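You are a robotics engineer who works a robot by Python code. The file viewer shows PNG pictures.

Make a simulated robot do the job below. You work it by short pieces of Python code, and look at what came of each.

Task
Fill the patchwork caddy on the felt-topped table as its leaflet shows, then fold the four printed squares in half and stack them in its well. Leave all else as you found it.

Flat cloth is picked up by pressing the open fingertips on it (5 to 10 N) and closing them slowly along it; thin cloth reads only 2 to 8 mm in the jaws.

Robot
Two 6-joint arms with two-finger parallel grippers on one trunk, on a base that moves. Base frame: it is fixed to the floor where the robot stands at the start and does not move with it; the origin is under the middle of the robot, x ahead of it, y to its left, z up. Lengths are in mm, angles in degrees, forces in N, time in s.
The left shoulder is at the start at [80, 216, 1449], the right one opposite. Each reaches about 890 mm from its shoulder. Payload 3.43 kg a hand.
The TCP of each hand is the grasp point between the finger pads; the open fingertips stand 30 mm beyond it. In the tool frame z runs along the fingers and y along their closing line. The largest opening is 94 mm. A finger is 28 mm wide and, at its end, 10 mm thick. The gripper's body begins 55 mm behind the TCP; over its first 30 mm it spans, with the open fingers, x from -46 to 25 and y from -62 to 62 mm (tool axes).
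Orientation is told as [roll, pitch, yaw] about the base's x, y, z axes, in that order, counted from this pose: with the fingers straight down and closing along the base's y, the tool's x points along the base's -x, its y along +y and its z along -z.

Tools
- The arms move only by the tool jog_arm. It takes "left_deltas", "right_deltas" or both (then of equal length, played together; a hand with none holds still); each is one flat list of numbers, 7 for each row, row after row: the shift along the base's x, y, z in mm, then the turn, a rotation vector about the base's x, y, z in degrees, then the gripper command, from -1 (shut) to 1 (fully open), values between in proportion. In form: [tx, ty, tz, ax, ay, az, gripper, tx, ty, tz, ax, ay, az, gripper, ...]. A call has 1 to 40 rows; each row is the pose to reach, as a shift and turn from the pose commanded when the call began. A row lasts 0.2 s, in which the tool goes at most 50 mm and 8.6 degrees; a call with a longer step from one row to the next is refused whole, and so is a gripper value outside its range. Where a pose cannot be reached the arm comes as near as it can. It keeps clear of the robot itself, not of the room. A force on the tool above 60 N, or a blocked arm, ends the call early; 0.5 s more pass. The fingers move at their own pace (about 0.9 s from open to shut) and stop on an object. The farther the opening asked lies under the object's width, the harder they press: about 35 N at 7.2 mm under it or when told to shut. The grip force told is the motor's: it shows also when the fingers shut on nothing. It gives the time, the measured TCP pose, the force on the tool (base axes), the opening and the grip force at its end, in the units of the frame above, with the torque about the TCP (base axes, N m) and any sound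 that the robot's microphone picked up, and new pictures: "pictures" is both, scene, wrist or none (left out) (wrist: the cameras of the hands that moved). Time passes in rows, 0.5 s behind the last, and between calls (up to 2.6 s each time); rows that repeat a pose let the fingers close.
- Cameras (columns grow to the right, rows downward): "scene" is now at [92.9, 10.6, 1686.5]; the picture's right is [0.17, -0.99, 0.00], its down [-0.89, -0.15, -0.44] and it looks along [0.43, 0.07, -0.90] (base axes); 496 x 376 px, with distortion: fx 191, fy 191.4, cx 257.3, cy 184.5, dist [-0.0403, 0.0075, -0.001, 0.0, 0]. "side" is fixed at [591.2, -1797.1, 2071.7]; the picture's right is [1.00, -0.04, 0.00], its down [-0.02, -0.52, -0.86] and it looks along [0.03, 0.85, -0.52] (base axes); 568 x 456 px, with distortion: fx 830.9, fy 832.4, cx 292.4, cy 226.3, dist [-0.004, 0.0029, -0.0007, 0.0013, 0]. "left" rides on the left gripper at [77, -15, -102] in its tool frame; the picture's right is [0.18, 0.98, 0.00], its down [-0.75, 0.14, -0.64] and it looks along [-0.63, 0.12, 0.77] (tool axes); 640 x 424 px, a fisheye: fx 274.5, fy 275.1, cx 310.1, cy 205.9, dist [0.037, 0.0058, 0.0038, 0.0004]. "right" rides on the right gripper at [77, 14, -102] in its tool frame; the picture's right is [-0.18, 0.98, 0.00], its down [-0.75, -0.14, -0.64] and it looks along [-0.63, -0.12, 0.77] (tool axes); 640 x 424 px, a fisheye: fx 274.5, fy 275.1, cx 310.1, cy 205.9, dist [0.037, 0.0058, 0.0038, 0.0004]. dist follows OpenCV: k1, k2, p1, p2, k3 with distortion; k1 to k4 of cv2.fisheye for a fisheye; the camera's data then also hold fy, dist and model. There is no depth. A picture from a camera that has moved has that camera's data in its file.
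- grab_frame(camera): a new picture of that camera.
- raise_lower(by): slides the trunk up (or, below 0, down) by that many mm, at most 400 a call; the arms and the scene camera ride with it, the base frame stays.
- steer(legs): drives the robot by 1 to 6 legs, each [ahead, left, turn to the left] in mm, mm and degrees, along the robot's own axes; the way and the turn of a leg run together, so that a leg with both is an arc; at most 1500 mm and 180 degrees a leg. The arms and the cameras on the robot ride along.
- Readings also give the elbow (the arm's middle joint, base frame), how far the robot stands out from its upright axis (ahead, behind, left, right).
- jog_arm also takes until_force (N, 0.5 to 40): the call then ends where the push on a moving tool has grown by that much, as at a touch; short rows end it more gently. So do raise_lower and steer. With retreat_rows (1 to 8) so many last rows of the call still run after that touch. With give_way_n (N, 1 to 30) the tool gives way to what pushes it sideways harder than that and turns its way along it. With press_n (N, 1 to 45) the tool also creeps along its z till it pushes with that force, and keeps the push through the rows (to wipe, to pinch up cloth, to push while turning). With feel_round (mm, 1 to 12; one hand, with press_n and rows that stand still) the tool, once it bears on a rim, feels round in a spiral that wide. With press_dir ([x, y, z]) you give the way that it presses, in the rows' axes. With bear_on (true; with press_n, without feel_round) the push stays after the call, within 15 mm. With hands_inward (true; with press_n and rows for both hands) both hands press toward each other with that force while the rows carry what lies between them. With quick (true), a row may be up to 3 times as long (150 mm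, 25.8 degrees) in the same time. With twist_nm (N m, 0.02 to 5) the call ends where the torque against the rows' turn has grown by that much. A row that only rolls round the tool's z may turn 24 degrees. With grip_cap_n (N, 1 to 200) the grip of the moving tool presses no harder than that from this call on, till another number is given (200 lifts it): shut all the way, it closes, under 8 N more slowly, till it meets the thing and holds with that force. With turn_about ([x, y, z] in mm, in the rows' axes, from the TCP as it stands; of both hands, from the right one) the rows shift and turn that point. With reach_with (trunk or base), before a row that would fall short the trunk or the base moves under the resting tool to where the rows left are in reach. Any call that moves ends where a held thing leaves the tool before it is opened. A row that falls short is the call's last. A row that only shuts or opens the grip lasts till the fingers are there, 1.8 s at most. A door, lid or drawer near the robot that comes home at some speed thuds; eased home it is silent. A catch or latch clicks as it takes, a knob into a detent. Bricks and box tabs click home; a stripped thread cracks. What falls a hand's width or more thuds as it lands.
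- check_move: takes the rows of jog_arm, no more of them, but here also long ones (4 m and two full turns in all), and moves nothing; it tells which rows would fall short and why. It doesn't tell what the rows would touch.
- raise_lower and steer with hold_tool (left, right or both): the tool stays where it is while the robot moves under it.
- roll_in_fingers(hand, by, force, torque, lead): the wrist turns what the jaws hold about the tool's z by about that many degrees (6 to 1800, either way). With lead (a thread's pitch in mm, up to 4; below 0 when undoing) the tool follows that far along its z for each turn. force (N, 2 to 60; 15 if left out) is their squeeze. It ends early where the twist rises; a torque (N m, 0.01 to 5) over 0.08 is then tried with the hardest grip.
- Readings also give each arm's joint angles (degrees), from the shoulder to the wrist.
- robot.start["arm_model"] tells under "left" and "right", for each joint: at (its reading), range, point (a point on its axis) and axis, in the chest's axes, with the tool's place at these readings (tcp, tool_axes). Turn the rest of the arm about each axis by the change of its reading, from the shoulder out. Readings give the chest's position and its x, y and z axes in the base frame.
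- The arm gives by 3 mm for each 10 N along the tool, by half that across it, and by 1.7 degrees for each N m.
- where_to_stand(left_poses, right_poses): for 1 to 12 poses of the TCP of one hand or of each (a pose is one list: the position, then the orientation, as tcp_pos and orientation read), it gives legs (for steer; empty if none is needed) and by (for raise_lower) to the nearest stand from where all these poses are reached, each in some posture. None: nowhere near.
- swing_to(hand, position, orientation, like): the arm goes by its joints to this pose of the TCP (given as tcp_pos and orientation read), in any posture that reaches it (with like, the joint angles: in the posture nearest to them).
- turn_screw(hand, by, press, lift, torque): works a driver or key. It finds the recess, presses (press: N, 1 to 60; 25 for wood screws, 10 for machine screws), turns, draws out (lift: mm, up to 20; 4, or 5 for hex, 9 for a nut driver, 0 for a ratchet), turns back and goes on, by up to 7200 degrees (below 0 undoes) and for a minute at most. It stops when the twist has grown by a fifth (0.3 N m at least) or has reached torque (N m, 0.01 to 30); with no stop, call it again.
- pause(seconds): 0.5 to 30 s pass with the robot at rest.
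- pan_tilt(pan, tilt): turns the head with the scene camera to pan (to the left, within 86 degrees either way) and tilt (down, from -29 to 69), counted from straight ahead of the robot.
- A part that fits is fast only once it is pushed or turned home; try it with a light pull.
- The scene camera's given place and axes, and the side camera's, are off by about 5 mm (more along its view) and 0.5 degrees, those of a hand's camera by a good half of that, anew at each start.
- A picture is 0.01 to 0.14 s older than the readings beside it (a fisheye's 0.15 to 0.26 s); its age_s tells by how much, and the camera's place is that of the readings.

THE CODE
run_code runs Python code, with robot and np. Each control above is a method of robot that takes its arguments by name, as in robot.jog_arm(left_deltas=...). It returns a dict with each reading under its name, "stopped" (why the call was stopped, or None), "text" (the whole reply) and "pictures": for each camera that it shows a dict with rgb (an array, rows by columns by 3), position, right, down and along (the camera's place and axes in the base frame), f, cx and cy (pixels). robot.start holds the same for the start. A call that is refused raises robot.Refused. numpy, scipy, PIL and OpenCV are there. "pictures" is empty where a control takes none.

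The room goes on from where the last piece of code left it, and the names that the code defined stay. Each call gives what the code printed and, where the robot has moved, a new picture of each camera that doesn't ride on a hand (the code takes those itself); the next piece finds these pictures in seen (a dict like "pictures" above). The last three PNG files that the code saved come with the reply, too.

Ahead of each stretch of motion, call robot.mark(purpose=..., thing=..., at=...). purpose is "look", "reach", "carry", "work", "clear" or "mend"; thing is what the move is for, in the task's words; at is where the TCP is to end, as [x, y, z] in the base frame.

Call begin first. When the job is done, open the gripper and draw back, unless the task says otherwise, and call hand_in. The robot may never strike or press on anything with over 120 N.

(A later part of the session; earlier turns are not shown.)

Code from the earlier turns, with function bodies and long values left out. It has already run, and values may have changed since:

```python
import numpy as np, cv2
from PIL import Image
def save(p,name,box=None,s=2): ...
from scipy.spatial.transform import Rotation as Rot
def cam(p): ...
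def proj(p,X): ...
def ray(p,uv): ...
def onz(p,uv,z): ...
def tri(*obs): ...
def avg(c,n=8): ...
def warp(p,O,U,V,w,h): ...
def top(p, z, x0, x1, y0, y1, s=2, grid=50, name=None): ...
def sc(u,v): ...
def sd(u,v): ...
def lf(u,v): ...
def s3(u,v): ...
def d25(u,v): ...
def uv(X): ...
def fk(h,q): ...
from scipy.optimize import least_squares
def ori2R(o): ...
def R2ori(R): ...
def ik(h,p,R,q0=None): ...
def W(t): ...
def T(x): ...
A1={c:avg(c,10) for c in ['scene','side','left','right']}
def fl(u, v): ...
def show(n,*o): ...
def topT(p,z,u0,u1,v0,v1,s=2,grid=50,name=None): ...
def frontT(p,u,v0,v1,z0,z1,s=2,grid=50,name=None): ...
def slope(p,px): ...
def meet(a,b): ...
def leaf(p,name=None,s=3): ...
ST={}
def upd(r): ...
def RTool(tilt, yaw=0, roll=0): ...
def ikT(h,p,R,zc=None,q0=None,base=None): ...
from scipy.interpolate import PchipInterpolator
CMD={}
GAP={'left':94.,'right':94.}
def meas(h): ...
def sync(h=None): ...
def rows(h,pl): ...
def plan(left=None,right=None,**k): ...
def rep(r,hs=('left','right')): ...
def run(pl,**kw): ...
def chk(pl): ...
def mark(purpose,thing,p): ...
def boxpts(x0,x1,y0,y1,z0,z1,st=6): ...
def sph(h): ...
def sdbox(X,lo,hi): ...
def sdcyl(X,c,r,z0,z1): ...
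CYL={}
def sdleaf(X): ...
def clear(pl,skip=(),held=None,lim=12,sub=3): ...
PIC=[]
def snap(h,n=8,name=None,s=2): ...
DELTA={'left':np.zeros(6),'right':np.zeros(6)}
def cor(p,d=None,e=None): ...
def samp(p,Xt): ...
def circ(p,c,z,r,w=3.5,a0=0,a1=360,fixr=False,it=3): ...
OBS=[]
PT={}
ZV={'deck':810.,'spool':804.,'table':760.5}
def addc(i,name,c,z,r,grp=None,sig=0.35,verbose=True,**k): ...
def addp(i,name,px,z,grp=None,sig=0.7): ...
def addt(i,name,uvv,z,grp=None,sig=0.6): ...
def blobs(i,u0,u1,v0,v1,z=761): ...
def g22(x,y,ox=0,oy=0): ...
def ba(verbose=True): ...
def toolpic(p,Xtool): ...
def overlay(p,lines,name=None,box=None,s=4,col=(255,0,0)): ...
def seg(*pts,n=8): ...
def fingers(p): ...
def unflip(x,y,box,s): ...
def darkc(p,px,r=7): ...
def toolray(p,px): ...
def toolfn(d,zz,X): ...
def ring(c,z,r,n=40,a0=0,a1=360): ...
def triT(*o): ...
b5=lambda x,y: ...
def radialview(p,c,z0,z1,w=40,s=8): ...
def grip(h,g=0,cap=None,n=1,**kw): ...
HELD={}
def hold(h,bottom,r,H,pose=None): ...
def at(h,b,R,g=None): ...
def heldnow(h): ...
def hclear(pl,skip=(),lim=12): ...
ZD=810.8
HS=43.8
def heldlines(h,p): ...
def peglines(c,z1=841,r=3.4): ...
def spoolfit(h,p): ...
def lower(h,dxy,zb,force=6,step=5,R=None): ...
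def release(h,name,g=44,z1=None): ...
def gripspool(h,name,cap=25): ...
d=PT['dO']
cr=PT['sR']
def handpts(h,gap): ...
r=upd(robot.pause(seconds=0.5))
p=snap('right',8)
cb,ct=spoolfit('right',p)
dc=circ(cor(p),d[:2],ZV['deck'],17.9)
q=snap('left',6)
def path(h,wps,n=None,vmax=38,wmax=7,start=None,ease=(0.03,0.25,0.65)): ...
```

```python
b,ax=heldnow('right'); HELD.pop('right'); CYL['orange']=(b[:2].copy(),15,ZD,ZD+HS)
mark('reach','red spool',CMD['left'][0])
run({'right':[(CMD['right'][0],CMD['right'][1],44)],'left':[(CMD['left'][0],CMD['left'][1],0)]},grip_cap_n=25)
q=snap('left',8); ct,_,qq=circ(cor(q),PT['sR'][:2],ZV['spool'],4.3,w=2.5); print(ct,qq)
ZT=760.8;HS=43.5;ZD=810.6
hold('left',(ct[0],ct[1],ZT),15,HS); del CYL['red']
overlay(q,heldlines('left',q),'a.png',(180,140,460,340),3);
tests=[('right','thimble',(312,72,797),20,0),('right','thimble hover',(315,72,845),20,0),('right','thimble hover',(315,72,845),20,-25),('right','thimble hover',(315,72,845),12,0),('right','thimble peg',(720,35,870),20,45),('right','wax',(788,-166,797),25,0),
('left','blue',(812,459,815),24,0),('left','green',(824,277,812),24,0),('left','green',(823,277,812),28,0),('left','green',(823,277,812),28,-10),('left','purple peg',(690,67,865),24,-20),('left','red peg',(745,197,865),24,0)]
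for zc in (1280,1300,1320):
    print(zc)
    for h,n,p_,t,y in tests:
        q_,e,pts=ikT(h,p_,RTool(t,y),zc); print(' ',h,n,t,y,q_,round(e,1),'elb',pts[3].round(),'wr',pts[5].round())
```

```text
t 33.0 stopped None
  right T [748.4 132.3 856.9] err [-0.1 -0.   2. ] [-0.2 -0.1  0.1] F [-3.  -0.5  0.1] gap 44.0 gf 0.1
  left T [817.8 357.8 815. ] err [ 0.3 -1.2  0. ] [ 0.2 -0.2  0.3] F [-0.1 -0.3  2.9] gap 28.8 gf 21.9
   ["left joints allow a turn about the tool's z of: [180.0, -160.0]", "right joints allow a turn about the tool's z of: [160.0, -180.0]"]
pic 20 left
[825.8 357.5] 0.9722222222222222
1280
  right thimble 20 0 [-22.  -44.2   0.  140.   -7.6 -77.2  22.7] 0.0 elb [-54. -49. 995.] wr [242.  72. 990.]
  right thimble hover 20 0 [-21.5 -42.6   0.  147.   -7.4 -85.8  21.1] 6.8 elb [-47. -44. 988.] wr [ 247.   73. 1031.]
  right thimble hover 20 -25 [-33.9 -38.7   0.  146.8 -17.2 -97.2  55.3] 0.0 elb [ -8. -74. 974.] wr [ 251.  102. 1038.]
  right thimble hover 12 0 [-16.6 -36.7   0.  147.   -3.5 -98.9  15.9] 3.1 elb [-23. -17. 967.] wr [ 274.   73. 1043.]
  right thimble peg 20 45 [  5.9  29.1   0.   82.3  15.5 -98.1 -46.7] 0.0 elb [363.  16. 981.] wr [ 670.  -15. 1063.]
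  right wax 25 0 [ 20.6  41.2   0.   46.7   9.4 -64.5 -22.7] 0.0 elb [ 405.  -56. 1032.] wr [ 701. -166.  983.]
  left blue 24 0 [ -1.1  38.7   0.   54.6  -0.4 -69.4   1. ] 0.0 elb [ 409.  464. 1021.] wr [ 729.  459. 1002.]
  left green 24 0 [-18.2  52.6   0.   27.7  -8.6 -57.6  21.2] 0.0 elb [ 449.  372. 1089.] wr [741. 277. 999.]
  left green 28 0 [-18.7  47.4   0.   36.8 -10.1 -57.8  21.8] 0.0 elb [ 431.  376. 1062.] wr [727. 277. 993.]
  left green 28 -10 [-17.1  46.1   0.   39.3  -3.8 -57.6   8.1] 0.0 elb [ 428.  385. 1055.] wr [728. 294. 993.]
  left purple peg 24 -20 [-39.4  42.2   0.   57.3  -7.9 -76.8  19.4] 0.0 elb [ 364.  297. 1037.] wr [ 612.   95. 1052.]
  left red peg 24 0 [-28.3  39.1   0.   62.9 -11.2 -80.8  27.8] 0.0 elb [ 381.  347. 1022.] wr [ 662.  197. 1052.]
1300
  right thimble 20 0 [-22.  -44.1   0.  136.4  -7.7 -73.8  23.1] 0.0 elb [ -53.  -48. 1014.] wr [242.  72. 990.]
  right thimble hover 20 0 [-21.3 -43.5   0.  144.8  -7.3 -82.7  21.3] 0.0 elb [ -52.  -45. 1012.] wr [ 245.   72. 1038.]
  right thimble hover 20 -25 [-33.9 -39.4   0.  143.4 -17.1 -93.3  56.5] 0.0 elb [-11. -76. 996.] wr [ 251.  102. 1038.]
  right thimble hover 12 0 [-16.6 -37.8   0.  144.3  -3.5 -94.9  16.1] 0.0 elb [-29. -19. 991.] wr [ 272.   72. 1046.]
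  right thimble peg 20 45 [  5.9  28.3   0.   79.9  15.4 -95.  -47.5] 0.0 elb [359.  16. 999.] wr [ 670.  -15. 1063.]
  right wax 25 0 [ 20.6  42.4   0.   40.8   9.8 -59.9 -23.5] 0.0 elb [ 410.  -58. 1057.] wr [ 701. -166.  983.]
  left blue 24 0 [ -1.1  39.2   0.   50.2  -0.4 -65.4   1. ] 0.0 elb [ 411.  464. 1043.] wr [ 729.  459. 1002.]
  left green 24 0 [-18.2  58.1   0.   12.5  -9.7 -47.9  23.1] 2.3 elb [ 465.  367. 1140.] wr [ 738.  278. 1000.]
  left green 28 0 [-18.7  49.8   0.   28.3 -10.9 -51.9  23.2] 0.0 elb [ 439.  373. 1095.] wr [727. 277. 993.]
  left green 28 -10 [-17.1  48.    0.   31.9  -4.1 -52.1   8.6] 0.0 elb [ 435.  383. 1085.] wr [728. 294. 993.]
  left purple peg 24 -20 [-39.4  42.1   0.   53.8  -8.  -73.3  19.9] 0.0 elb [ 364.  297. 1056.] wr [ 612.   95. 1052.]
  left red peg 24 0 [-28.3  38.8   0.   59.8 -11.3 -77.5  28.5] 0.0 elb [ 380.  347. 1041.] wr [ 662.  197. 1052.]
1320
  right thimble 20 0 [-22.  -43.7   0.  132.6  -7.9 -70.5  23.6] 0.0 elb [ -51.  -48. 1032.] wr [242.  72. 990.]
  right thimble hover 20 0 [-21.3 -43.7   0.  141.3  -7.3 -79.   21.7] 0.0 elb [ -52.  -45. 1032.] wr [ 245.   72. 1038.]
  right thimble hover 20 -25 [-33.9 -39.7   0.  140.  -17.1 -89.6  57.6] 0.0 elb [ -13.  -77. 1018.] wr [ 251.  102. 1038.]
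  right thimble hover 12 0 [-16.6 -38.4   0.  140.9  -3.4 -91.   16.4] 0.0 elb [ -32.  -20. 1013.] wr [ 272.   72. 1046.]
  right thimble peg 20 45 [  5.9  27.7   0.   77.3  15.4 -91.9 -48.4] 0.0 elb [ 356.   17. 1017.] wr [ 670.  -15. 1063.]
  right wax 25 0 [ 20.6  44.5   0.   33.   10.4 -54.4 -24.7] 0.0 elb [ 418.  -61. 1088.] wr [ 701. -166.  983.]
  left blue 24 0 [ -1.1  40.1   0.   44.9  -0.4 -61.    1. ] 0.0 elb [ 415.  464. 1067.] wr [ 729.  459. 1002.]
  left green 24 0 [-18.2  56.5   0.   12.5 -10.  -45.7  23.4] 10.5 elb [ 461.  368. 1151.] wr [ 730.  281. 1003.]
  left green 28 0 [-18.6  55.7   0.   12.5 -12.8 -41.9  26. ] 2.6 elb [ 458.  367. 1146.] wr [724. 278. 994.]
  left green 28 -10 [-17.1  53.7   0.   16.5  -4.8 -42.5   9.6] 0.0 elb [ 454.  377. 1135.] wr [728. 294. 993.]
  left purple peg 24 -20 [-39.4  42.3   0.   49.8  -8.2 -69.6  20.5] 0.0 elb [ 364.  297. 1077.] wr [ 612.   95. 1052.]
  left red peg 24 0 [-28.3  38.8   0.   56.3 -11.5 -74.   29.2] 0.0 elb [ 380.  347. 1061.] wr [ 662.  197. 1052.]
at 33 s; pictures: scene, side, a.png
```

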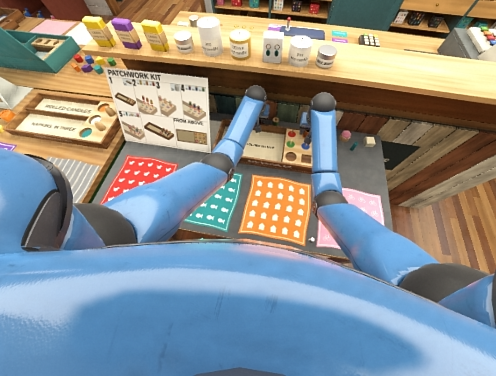

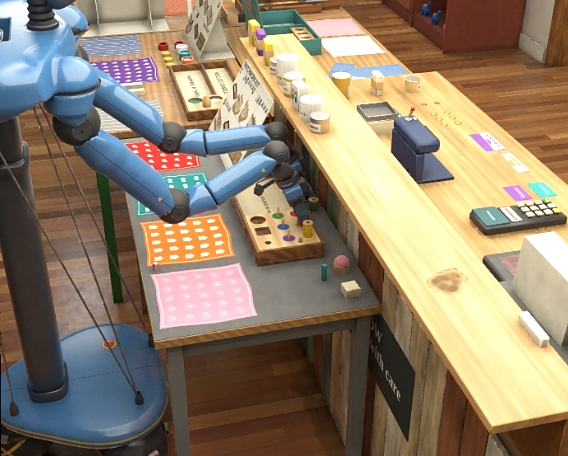

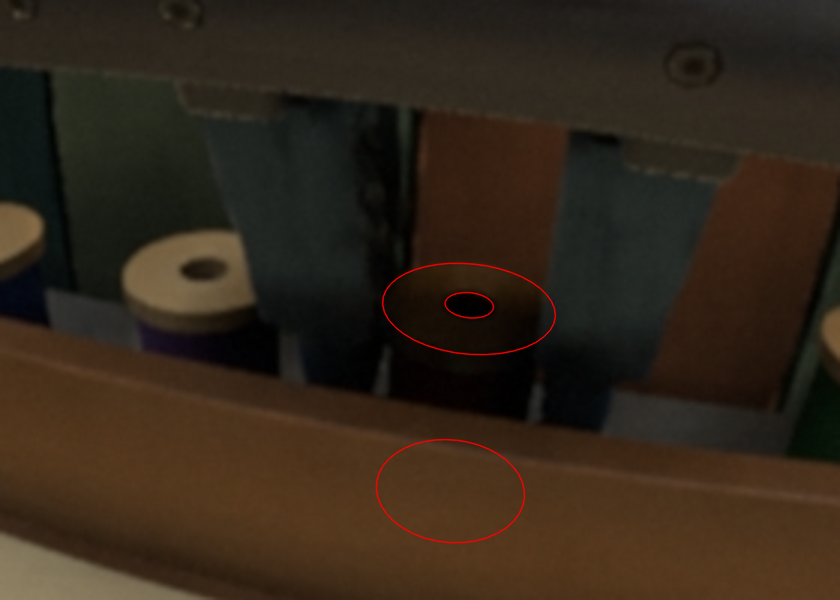

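```python
def allpts(h,p,R,g):
    X=np.vstack(list(handpts(h,g).values()))[::7]
    return [(X@R.T+p,0)]+[((R@c+p)[None],r) for k,c,r in sph(h)]
from scipy.spatial.distance import cdist
def hh(pl):
    N=max(len(x) for x in pl.values()); best=(1e9,0)
    for i in range(N):
        a,b=[allpts(h,*(pl[h][i] if h in pl else (*CMD[h],GAP[h]))) for h in('left','right')]
        m=min(cdist(x,y).min()-r-s for x,r in a for y,s in b)
        if m<best[0]: best=(round(m,1),i)
    print('hand-hand',best)
d=PT['dR']; P_,R_=CMD['right']
wl=[at('left',(ct[0]-1,ct[1],788),RTool(29)),at('left',(818,ct[1]-6,826),RTool(35)),at('left',(785,280,853),RTool(30)),at('left',(d[0],d[1]+1,851),RTool(24))]
wr=[(P_+[-10,0,47],R_,44),((690,100,925),RTool(20),40),((500,40,900),RTool(20),34)]
pl=plan(left=wl,right=wr,vmax=30)
hclear(pl,skip=('table',),lim=20); hh(pl); chk(pl)
```

```text
left 13 rows; near: {('finger', 'back'): (14.6, 0), ('finger', 'purple'): (7.1, 0), ('held', 'purple'): (17.5, 0), ('held', 'back'): (17.6, 3), ('held', 'pegR'): (10.4, 10)}
right 13 rows; near: {('finger', 'deck'): (16.9, 0), ('finger', 'pegO'): (18.7, 0), ('finger', 'yellow'): (9.0, 0), ('finger', 'orange'): (7.5, 1)}
hand-hand (np.float64(101.9), 1)
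right hand would fall short: row 7, 8, 9, 10, 11, 12, 13 (row 7: joint 5 at its end (1 is at the shoulder); short by 11.0 mm and 0.0 degrees; the last pose is in reach with the trunk moved by 50.0 mm; with reach_with the robot looks for a place from which the rows are in reach)
at 33 s; pictures: scene, side
```

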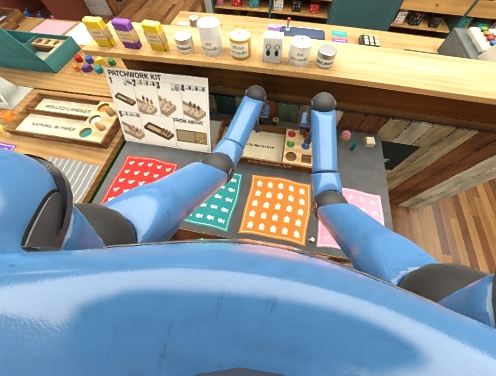

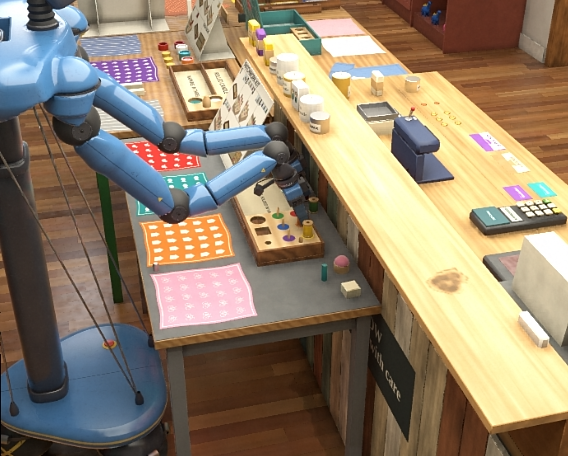

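```python
wr=[(P_+[-10,0,42],RTool(23),44),((690,100,900),RTool(25),40),((520,40,845),RTool(22),34)]
pl=plan(left=wl,right=wr,vmax=30)
hclear(pl,skip=('table',),lim=20); hh(pl)
r=robot.check_move(**{h+'_deltas':rows(h,x) for h,x in pl.items()}); print(r['text'])
if 'every row' in r['text']:
    mark('carry','red spool',at('left',(d[0],d[1],ZD),RTool(24))[0])
    run(pl)
    p=snap('left',8); cb,ct=spoolfit('left',p); dc=circ(cor(p),d[:2],ZV['deck'],17.8); print(dc,circ(cor(p),PT['dG'][:2],ZV['deck'],17.8))
    overlay(p,heldlines('left',p)+peglines(dc[0]),'a.png',(200,170,460,400),4)
```

```text
left 13 rows; near: {('finger', 'back'): (14.6, 0), ('finger', 'purple'): (7.1, 0), ('held', 'purple'): (17.5, 0), ('held', 'back'): (17.6, 3), ('held', 'pegR'): (10.4, 10)}
right 13 rows; near: {('finger', 'deck'): (17.1, 0), ('finger', 'pegO'): (18.7, 0), ('finger', 'yellow'): (9.2, 0), ('finger', 'orange'): (7.5, 1)}
hand-hand (np.float64(102.1), 1)
every row is in reach
t 35.8 stopped None
  left T [745.3 197.9 905.1] err [ 0.4 -0.5 -0.1] [-0.1  0.1  0.3] F [0.7 2.5 0.3] gap 28.8 gf 21.8
  right T [519.8  39.8 845. ] err [-0.2 -0.2  0. ] [-0.4 -0.1 -0.2] F [-1.6 -0.1  1.1] gap 35.0 gf 0.1
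   ["left joints allow a turn about the tool's z of: [190.0, -140.0]", "right joints allow a turn about the tool's z of: [170.0, -170.0]"]
pic 21 left
model bottom [753.  197.4 850.9] seen [752.7 197.6] 0.94 | model top [753.2 197.6 894.4] seen [753.1 197.5] 0.99
(array([751.7, 195.7]), np.float64(17.616251263077437), 1.0) (array([695.8, 196. ]), np.float64(17.98174278944178), 0.875)
at 36 s; pictures: scene, side, a.png
```

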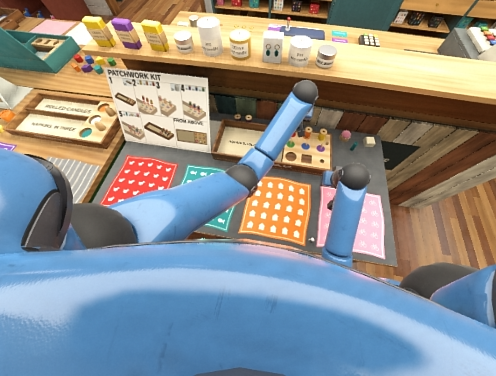

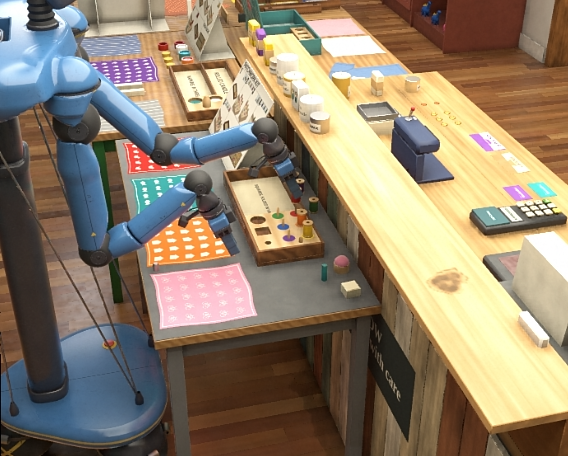

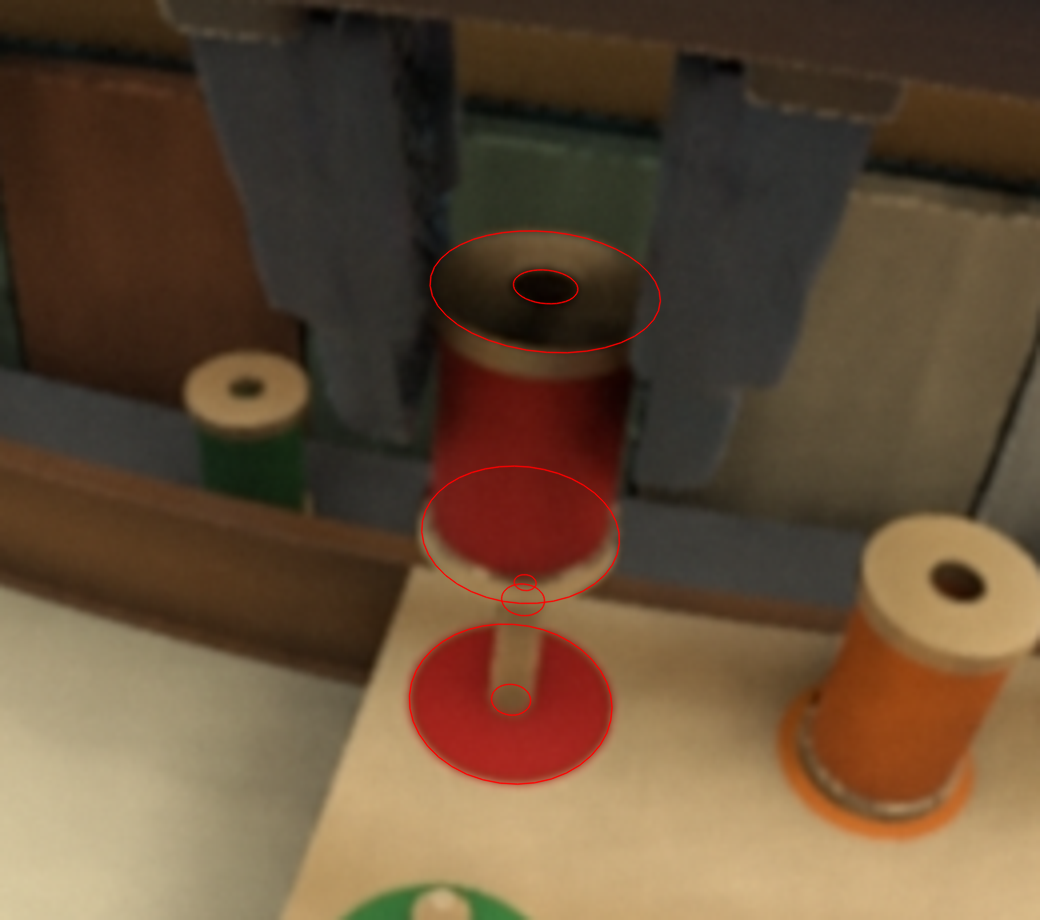

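```python
lower('left',np.array([752.0,196.1])-cb,ZD-2.0)
p=snap('left',6); spoolfit('left',p); print(circ(cor(p),PT['dG'][:2],ZV['deck'],17.8))
overlay(p,heldlines('left',p),'a.png',(200,170,460,400),3);
```

```text
t 38.4 stopped stopped in row 9 (left hand): the force on the tool changed by as much as was asked; the commanded pose now lies on the row's line, as far along as the tool got
  left T [745.  195.6 864.9] err [0. 0. 0.] [0. 0. 0.] F [-0.2  1.   3. ] gap 28.8 gf 22.1
   ["left joints allow a turn about the tool's z of: [200.0, -140.0]", "stopped in row 9 (left hand): the force on the tool changed by as much as was asked; the commanded pose now lies on the row's line, as far along as the tool got"]
  bottom now [752.7 195.1 810.7]
pic 22 left
model bottom [752.7 195.1 810.7] seen [750.3 194.9] 0.61 | model top [752.9 195.3 854.2] seen [752.9 195.3] 1.0
(array([696.7, 197.1]), np.float64(17.860170748447334), 1.0)
at 38 s; pictures: scene, side, a.png
```

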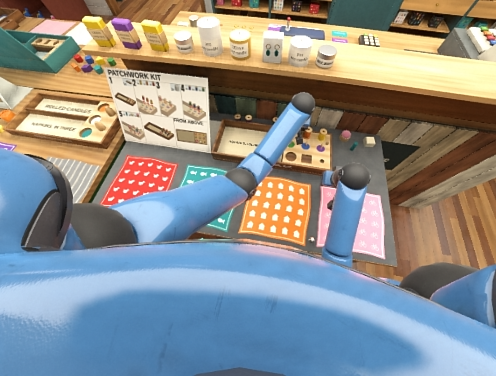

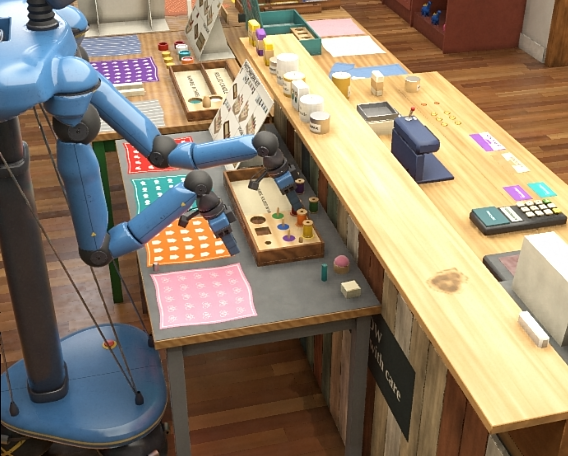

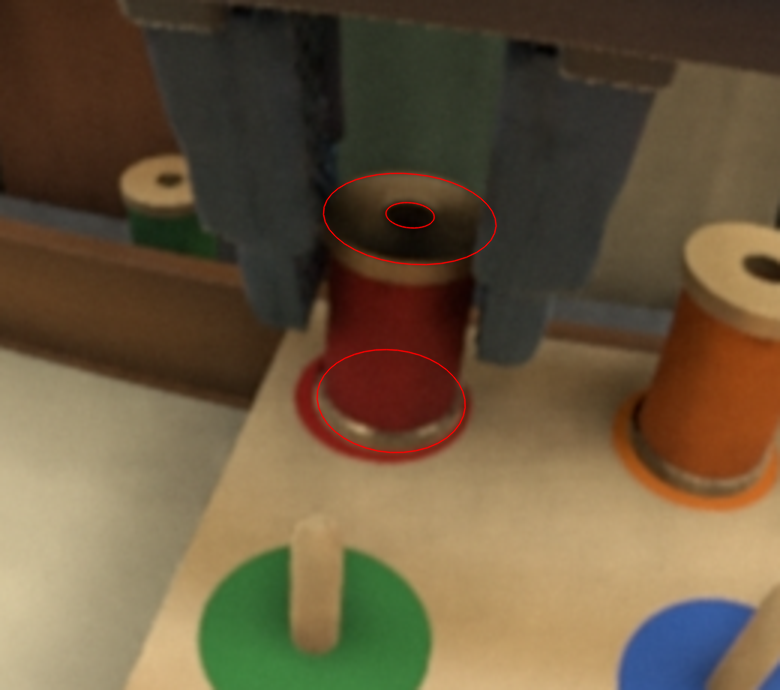

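```python
release('left','red',42)
P_,R_=CMD['left']; cp=PT['sP']
pl=plan(left=[(P_+[-10,0,36],R_,42),((745,270,905),RTool(27),42),((785,cp[1],868),RTool(29),41)],vmax=36)
hclear(pl,lim=16)
mark('reach','purple spool',(cp[0]-8,cp[1],815))
run(pl)
mark('reach','thimble',(312,72,797))
r=upd(robot.raise_lower(by=58,hold_tool='left')); sync('right'); rep(r); print(ST['chest position'])
# locate the thimble with the fixed cameras, corrected on known points
def refit(p,pairs):
    p=dict(p); p['cam']='left'; p['e']=np.zeros(6)
    f=lambda d: np.r_[np.concatenate([(proj(cor(p,d),W(X))-np.array(px))/0.5 for X,px in pairs]),d/np.array([5,5,8,.5,.5,.5])]
    s=least_squares(f,np.zeros(6)); print('refit',s.x,np.abs(s.fun[:-6]).max()); return cor(p,s.x)
sb=lambda u,v:(120+(u+.5)/5-.5,90+(v+.5)/5-.5); db=lambda u,v:(130+(u+.5)/5-.5,160+(v+.5)/5-.5)
Sc=refit(A1['scene'],[(PT['dR'],sb(829,346)),(PT['dP'],sb(946,409)),(PT['hole'],sb(949,465)),(PT['round'],sb(824,444)),(PT['tealFL'],sb(402,473)),(PT['sB'],sb(605,267)),(PT['sY'],sb(832,293)),((546.9,336.5,761),sb(667,516))])
Dc=refit(A1['side'],[(PT['hole'],db(690,412)),(PT['round'],db(640,300)),(PT['sO'],db(943,622)),(PT['sY'],db(952,257)),(PT['sG'],db(918,196)),(PT['pinkFR'],db(636,777)),((546.9,336.5,761),db(455,265)),(PT['dY'],db(889,378))])
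X,e=tri((Sc,sb(903,785)),(Dc,db(130,519))); print(T(X),e, T(onz(Dc,db(131,552),761)))
SQ={}
for n,px in [('pink',[(100,572),(549,513),(636,777),(151,846)]),('orange',[(46,311),(455,265),(524,480),(86,535)]),('teal',[(8,97),None,(430,238),(37,278)])]:
    print(n,[T(onz(Dc,db(*a),761.5)) for a in px if a])
```

```text
t 39.2 stopped None
  left T [744.3 195.5 865.3] err [-0.7 -0.2  0.4] [0. 0. 0.] F [0.1 0.6 1.5] gap 41.8 gf 0.0
   ["left joints allow a turn about the tool's z of: [200.0, -140.0]"]
left 10 rows; near: {('finger', 'red'): (5.9, 0)}
t 41.6 stopped None
  left T [784.3 406.6 867.9] err [-0.7  0.9 -0.1] [-0.  -0.2 -0.1] F [-0.5 -0.7  1.7] gap 41.8 gf 0.0
   ["left joints allow a turn about the tool's z of: [170.0, -160.0]"]
t 43.2 stopped None
  left T [784.3 406.2 867.3] err [-0.7  0.5 -0.7] [-0.  -0.2 -0.1] F [-0.3  1.1  2.2] gap 41.8 gf 0.1
  right T [520.4  39.7 902.6] err [0. 0. 0.] [0. 0. 0.] F [-2.6 -0.4 -0.2] gap 35.0 gf 0.0
[16.4, 262.4, 1302.5]
refit [ 3.7  3.4 -1.2  0.6 -0.6  0. ] 0.910460021869028
refit [ 1.4 -2.5  0.5  0.  -0.1  0.4] 0.9761624841092953
[314.2  77.  779.2] [0.6, 0.6] [313.3  71.4 761. ]
pink [array([294.1,  55.2, 761.5]), array([547.8,  50.9, 761.5]), array([ 540.5, -200.8,  761.5]), array([ 290.3, -195.3,  761.5])]
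orange [array([295.3, 345.4, 761.5]), array([548.6, 338.3, 761.5]), array([541. ,  87.9, 761.5]), array([290.8,  93.9, 761.5])]
teal [array([300.4, 631.5, 761.5]), array([539.7, 375.4, 761.5]), array([294.1, 386.8, 761.5])]
at 43 s; pictures: scene, side
```

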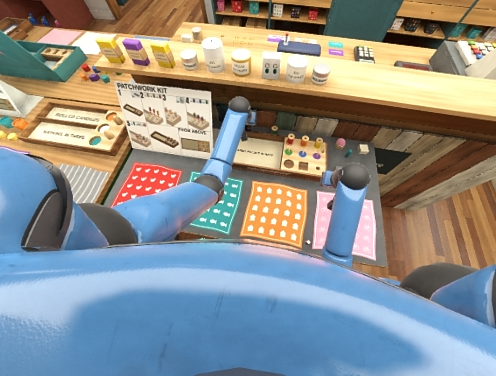

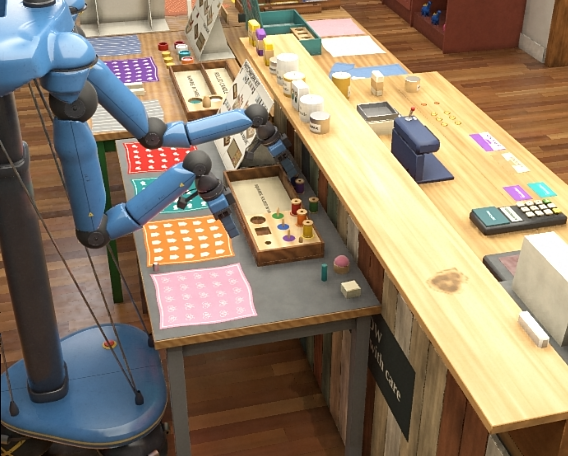

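```python
CYL['thimble']=((314,75),9,761,782)
pl=plan(right=[((390,62,872),RTool(20),34),((308,75,834),RTool(19),34)],left=[((803,cp[1],845),RTool(28),38),((cp[0]-8,cp[1]-0.3,814),RTool(24),38)],vmax=34)
hclear(pl,lim=16)
r=robot.check_move(**{h+'_deltas':rows(h,x) for h,x in pl.items()}); print(r['text'])
if 'every row' in r['text']:
    run(pl)
    p=snap('right',8,'a.png'); q=snap('left',6); print(circ(cor(q),cp[:2],ZV['spool'],4.3,w=2.5))
    overlay(q,fingers(q)+[ring(PT[n],804.3,15) for n in('sB','sP')],'b.png',(180,140,460,340),3);
```

```text
left 10 rows; near: {('finger', 'back'): (10.9, 9), ('finger', 'purple'): (4.0, 9), ('finger', 'blue'): (5.2, 9)}
right 10 rows; near: {}
every row is in reach
t 45.6 stopped None
  left T [814.  405.8 814.1] err [-0.8  0.4  0.1] [-0.  -0.2 -0.1] F [-0.3  0.9  2.8] gap 38.8 gf 0.2
  right T [307.3  75.3 834.2] err [-0.7  0.3  0.2] [-0.1 -0.   0.3] F [-2.3 -0.4 -1. ] gap 35.0 gf 0.0
   ["left joints allow a turn about the tool's z of: [180.0, -160.0]", "right joints allow a turn about the tool's z of: [140.0, -190.0]"]
pic 23 right
pic 24 left
(array([822.7, 405.9]), np.float64(4.30496003187158), 0.9861111111111112)
at 46 s; pictures: scene, side, a.png, b.png
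```

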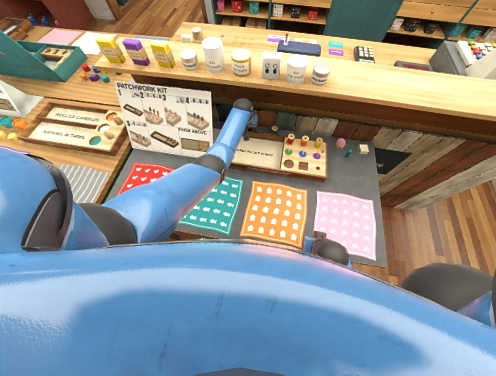

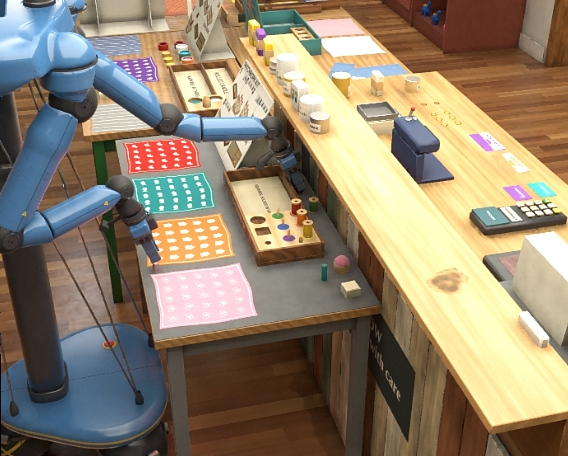

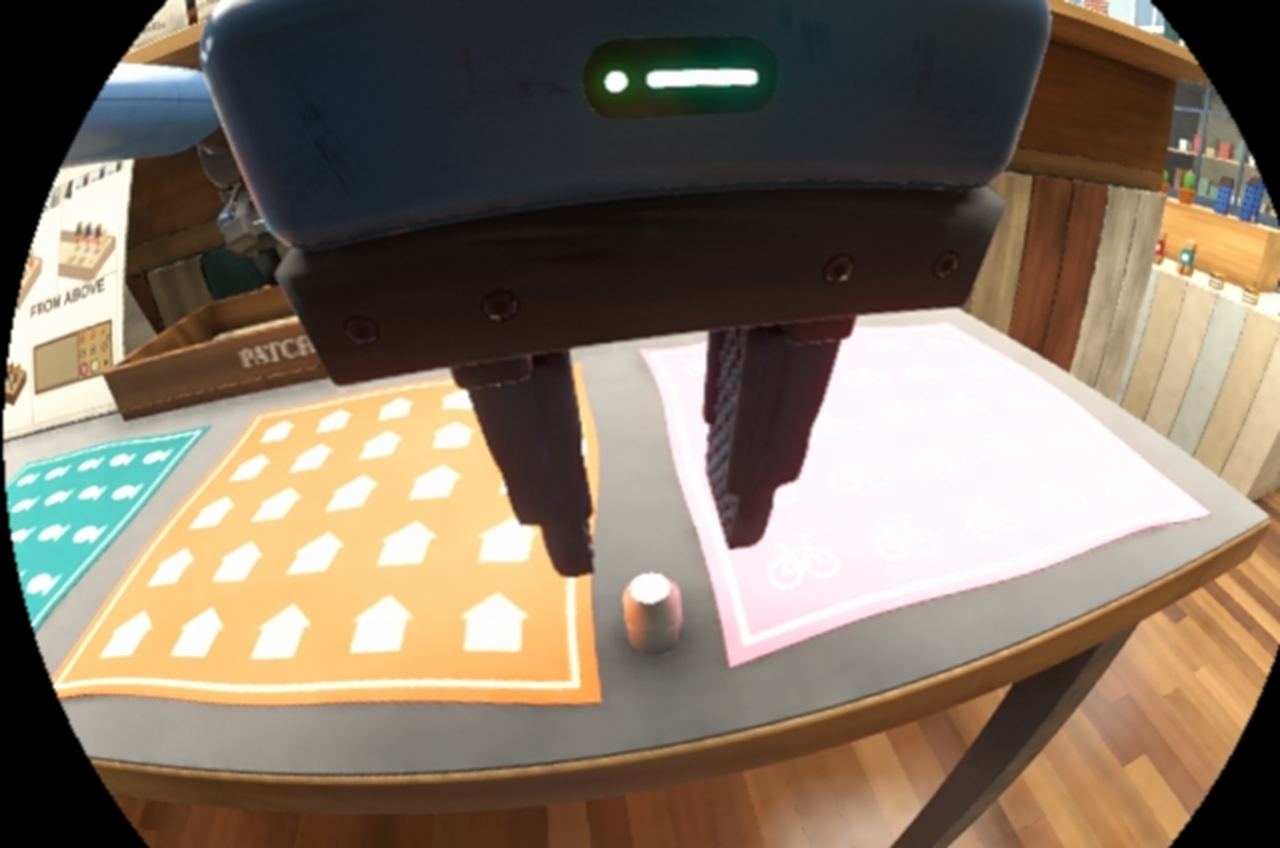

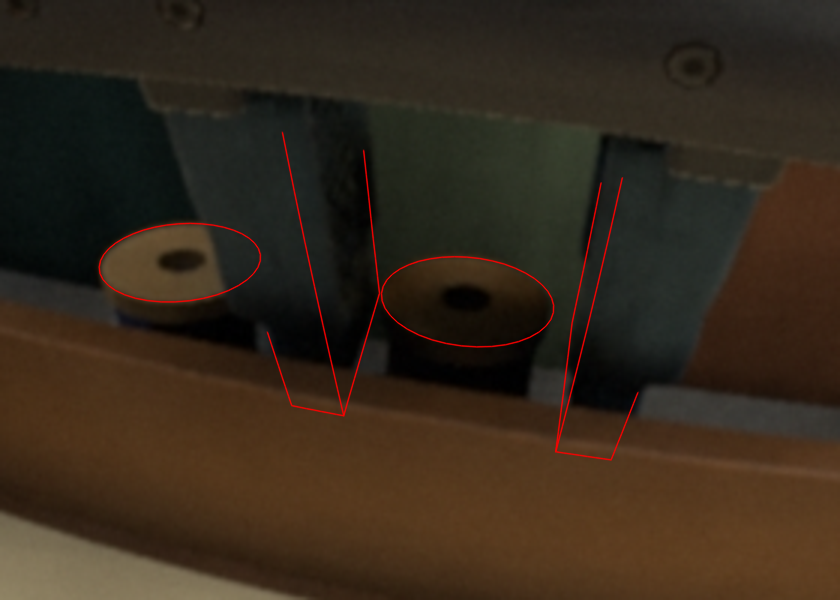

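```python
q=cor(PIC[23]); print(T(onz(q,fl(654,654),ZT)))
c0=T(onz(q,fl(654,654),ZT))[:2]+[8.5,-1.2]
cb,rb,qq=circ(q,c0,ZT,8.5,w=2,a0=95,a1=250); print(cb,rb,qq)
Image.fromarray(np.hstack([radialview(PIC[23],cb,745,800,40,14),overlay(PIC[23],[ring(cb,ZT,rb),ring(cb,ZT+20,6),ring(cb,ZT+16,rb)],None,(298,270,358,347),10)])).save('a.png')
print(circ(q,cb,ZT+20,5.5,w=2))
for n,px in [('orange NR',fl(602,703)),('pink NL',fl(729,667)),('pink NR',fl(1210,516)),('pink FL',fl(639,350)),('orange FL',fl(254,416))]: print(n,T(onz(q,px,761.5)))
```

```text
[303.3  80.  760.8]
[311.2  78.7] 8.297341151933926 0.9027777777777778
(array([313.8,  78.3]), np.float64(6.338268026987732), 0.9722222222222222)
orange NR [287.9  98.2 761.5]
pink NL [292.5  58.5 761.5]
pink NR [ 286.5 -187.   761.5]
pink FL [544.4  49.6 761.5]
orange FL [538.  335.9 761.5]
at 46 s; pictures: a.png
```

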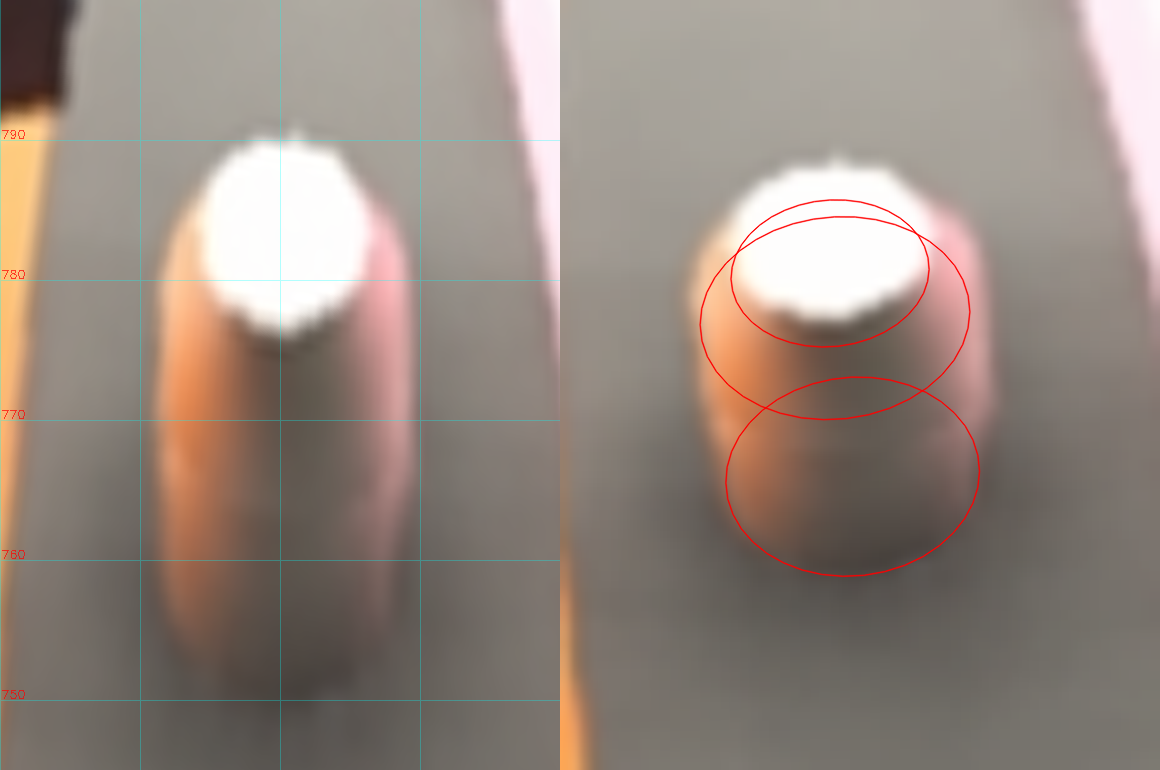

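```python
pl=plan(right=[((304.8,78.3,798),RTool(19),29)],vmax=18)
run(pl)
p=snap('right',6); q=cor(p)
cb,rb,qq=circ(q,(312,78.5),ZT,8.8,w=2,a0=95,a1=250); print(cb,rb,qq, circ(q,cb,ZT+22.5,6,w=2))
im0=overlay(p,fingers(p)+[ring(cb,ZT,rb)],None,(260,210,400,340),5)
run({h:[(CMD[h][0],CMD[h][1],0)] for h in('left','right')},grip_cap_n=22)
p=snap('right',6); q=cor(p)
cb,rb,qq=circ(q,(312,78.5),ZT,8.8,w=2,a0=110,a1=235); print(cb,rb,qq, circ(q,cb,ZT+22.5,6,w=2))
Image.fromarray(np.hstack([im0,overlay(p,fingers(p)+[ring(cb,ZT,rb)],None,(260,210,400,340),5)])).save('a.png')
ql=snap('left',8); ct,_,qq=circ(cor(ql),PT['sP'][:2],ZV['spool'],4.3,w=2.5); print(ct,qq)
hold('left',(ct[0],ct[1],ZT),15,HS); del CYL['purple']
```

```text
t 46.9 stopped None
  right T [304.7  79.  798.7] err [-0.1  0.7  0.7] [-0.2  0.1  0.1] F [-1.8 -1.   1.5] gap 28.0 gf 0.0
   ["right joints allow a turn about the tool's z of: [140.0, -200.0]"]
pic 25 right
[313.4  78.1] 9.111953366367777 1.0 (array([312.5,  78.1]), np.float64(6.129912234971659), 0.9861111111111112)
t 47.9 stopped None
  left T [814.3 405.7 814. ] err [-0.5  0.3  0. ] [-0.  -0.2 -0.2] F [-0.4  0.6  2.5] gap 29.0 gf 19.8
  right T [305.   78.9 798.2] err [0.2 0.6 0.2] [-0.2  0.1  0.1] F [-2.  -1.   1.5] gap 16.5 gf 19.6
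   ["left joints allow a turn about the tool's z of: [180.0, -160.0]", "right joints allow a turn about the tool's z of: [140.0, -200.0]"]
pic 26 right
[313.4  78.9] 9.183094150641319 1.0 (array([312.5,  78.7]), np.float64(6.032074812841197), 0.75)
pic 27 left
[823.6 405. ] 0.9861111111111112
at 48 s; pictures: scene, side, a.png
```

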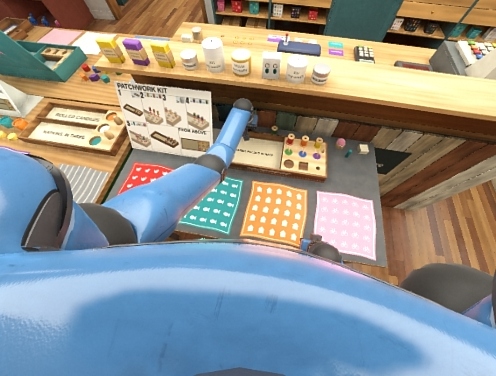

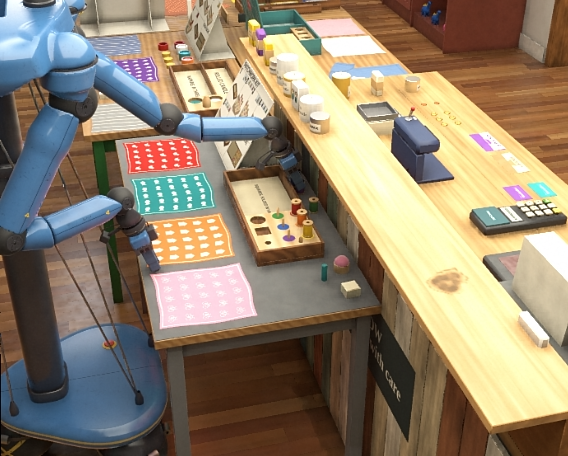

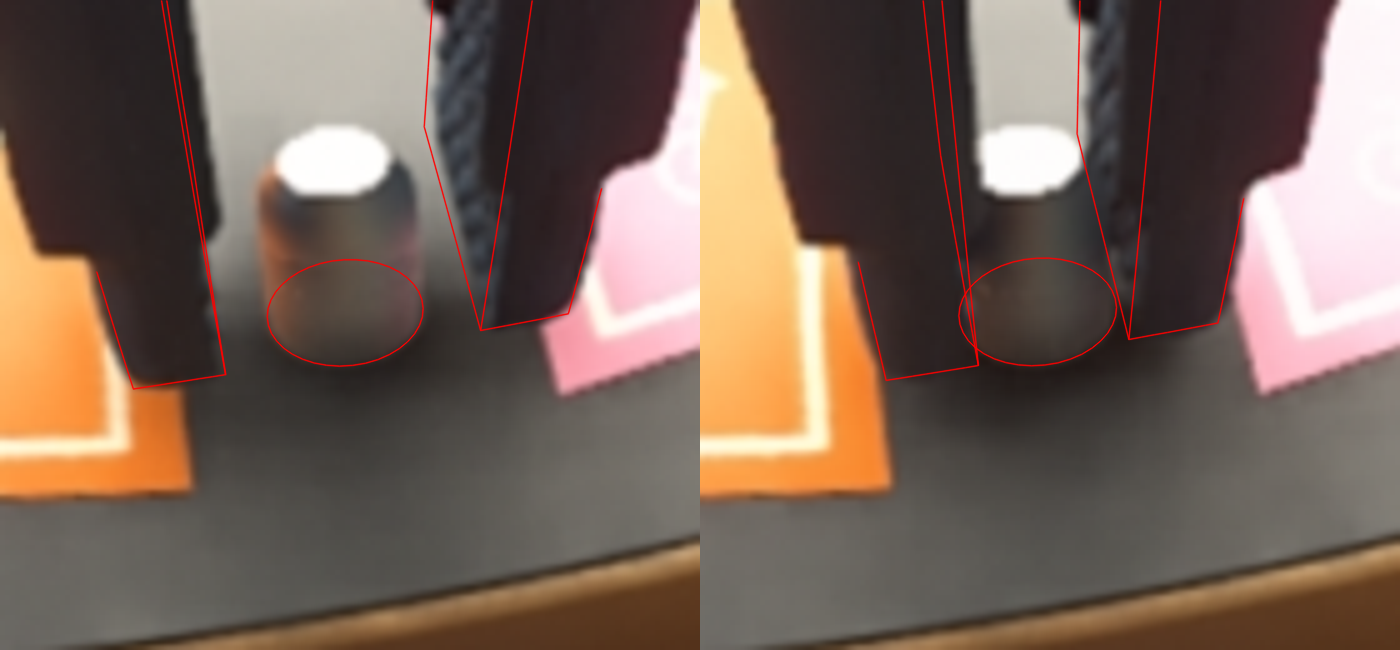

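```python
hold('right',(313.3,78.9,ZT),9.1,22); del CYL['thimble']
q=cor(PIC[10]); print(circ(q,(725.4,40.4),ZD,5.7,w=2,a0=80,a1=220), circ(q,PT['dP'][:2],ZD,17.8))
for k in(3,5): q=cor(PIC[k]); C=T(q['position']); az=np.degrees(np.arctan2(C[1]-40,C[0]-725)); print(k,circ(q,(725.4,40.4),ZD,5.7,w=2,a0=az-80,a1=az+80))
CYL['red']=(PT['dR'][:2],15,ZD,ZD+HS);CYL['yellow']=(PT['dY'][:2],15,ZD,ZD+HS);CYL['orange']=(PT['dO'][:2],15,ZD,ZD+HS)
tp=np.array([725.3,40.6])
wr=[at('right',(316,78.9,785),RTool(19)),at('right',(400,62,830),RTool(19,8)),at('right',(640,12,858),RTool(19,38)),at('right',(712,28,852),RTool(19,45)),at('right',(tp[0],tp[1],834),RTool(19,45))]
wl=[at('left',(ct[0]-1,ct[1],788),RTool(29)),at('left',(816,ct[1]-6,826),RTool(35)),at('left',(770,370,850),RTool(30)),at('left',(715,320,862),RTool(24,-8))]
pl=plan(left=wl,right=wr,vmax=38)
hclear(pl,skip=('table',),lim=20); hh(pl); chk(pl)
fin={'right':[at('right',(tp[0],tp[1],ZD),RTool(19,45),24)]}; hclear(fin,skip=('pegT','deck','front','floor'),lim=20)
```

```text
(array([724.1,  41.9]), np.float64(5.716560075570697), 1.0) (array([696.6,  68.3]), np.float64(17.98131031903672), 1.0)
3 (array([724.1,  40.8]), np.float64(5.6748933900616185), 1.0)
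5 (array([723.6,  41.1]), np.float64(5.280189173371713), 1.0)
left 15 rows; near: {('finger', 'back'): (11.4, 0), ('finger', 'blue'): (9.8, 0), ('held', 'back'): (15.6, 4), ('held', 'floor'): (19.8, 0)}
right 15 rows; near: {('finger', 'yellow'): (9.7, 14), ('held', 'pegT'): (9.4, 14), ('finger', 'pegP'): (17.1, 14), ('held', 'yellow'): (13.7, 14), ('finger', 'pegT'): (15.7, 14)}
hand-hand (np.float64(187.7), 14)
every row is in reach
right 1 rows; near: {('held', 'table'): (16.2, 0), ('finger', 'pegP'): (7.8, 0), ('finger', 'yellow'): (11.2, 0), ('held', 'yellow'): (13.7, 0)}
at 48 s; pictures: scene, side
```

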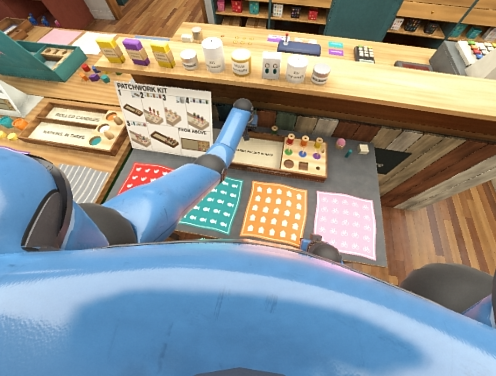

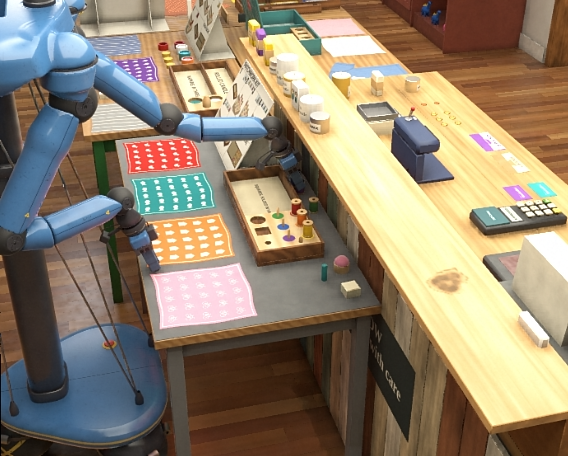

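```python
tp=np.array([724.1,41.3]); CYL['pegT']=(tp,5.7,810,825)
wr[-1]=at('right',(tp[0],tp[1],834),RTool(19,45))
pl=plan(left=wl,right=wr,vmax=38)
mark('carry','thimble',at('right',(tp[0],tp[1],ZD),RTool(19,45))[0])
run(pl)
p=snap('right',8); q=cor(p); b,ax=heldnow('right')
print('model',b,'seen bottom',circ(q,b[:2],b[2],9.1,w=1.8,a0=225-70,a1=225+70,fixr=True),'top',circ(q,b[:2],b[2]+22,6,w=2))
print('peg',circ(q,tp,ZD,5.7,w=2.5,a0=225-80,a1=225+80,fixr=True),'purple',circ(q,PT['dP'][:2],ZD,17.8))
overlay(p,heldlines('right',p)[:1]+[ring(tp,ZD,5.7),ring(tp,825,3),ring(PT['dP'],ZD,17.8)],'a.png',(220,190,440,390),5);
```

```text
t 51.5 stopped None
  left T [705.7 322.3 915.3] err [-0.4  0.4  0.1] [-0.1 -0.1  0.1] F [1.3 0.8 1.2] gap 29.0 gf 19.9
  right T [718.2  35.5 872. ] err [-0.   0.1  0.6] [-0.1 -0.1 -0.2] F [-1.3 -2.2  0.6] gap 16.5 gf 20.0
   ["left joints allow a turn about the tool's z of: [180.0, -160.0]", "right joints allow a turn about the tool's z of: [220.0, -120.0]"]
pic 28 right
model [724.2  41.3 834.6] seen bottom (array([723.7,  41.2]), 9.1, 0.7638888888888888) top (array([724.1,  40.9]), np.float64(5.954607914842873), 0.7638888888888888)
peg (array([724.3,  39.8]), 5.7, 1.0) purple (array([696.6,  66.6]), np.float64(17.89123262108387), 1.0)
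at 52 s; pictures: scene, side, a.png
```

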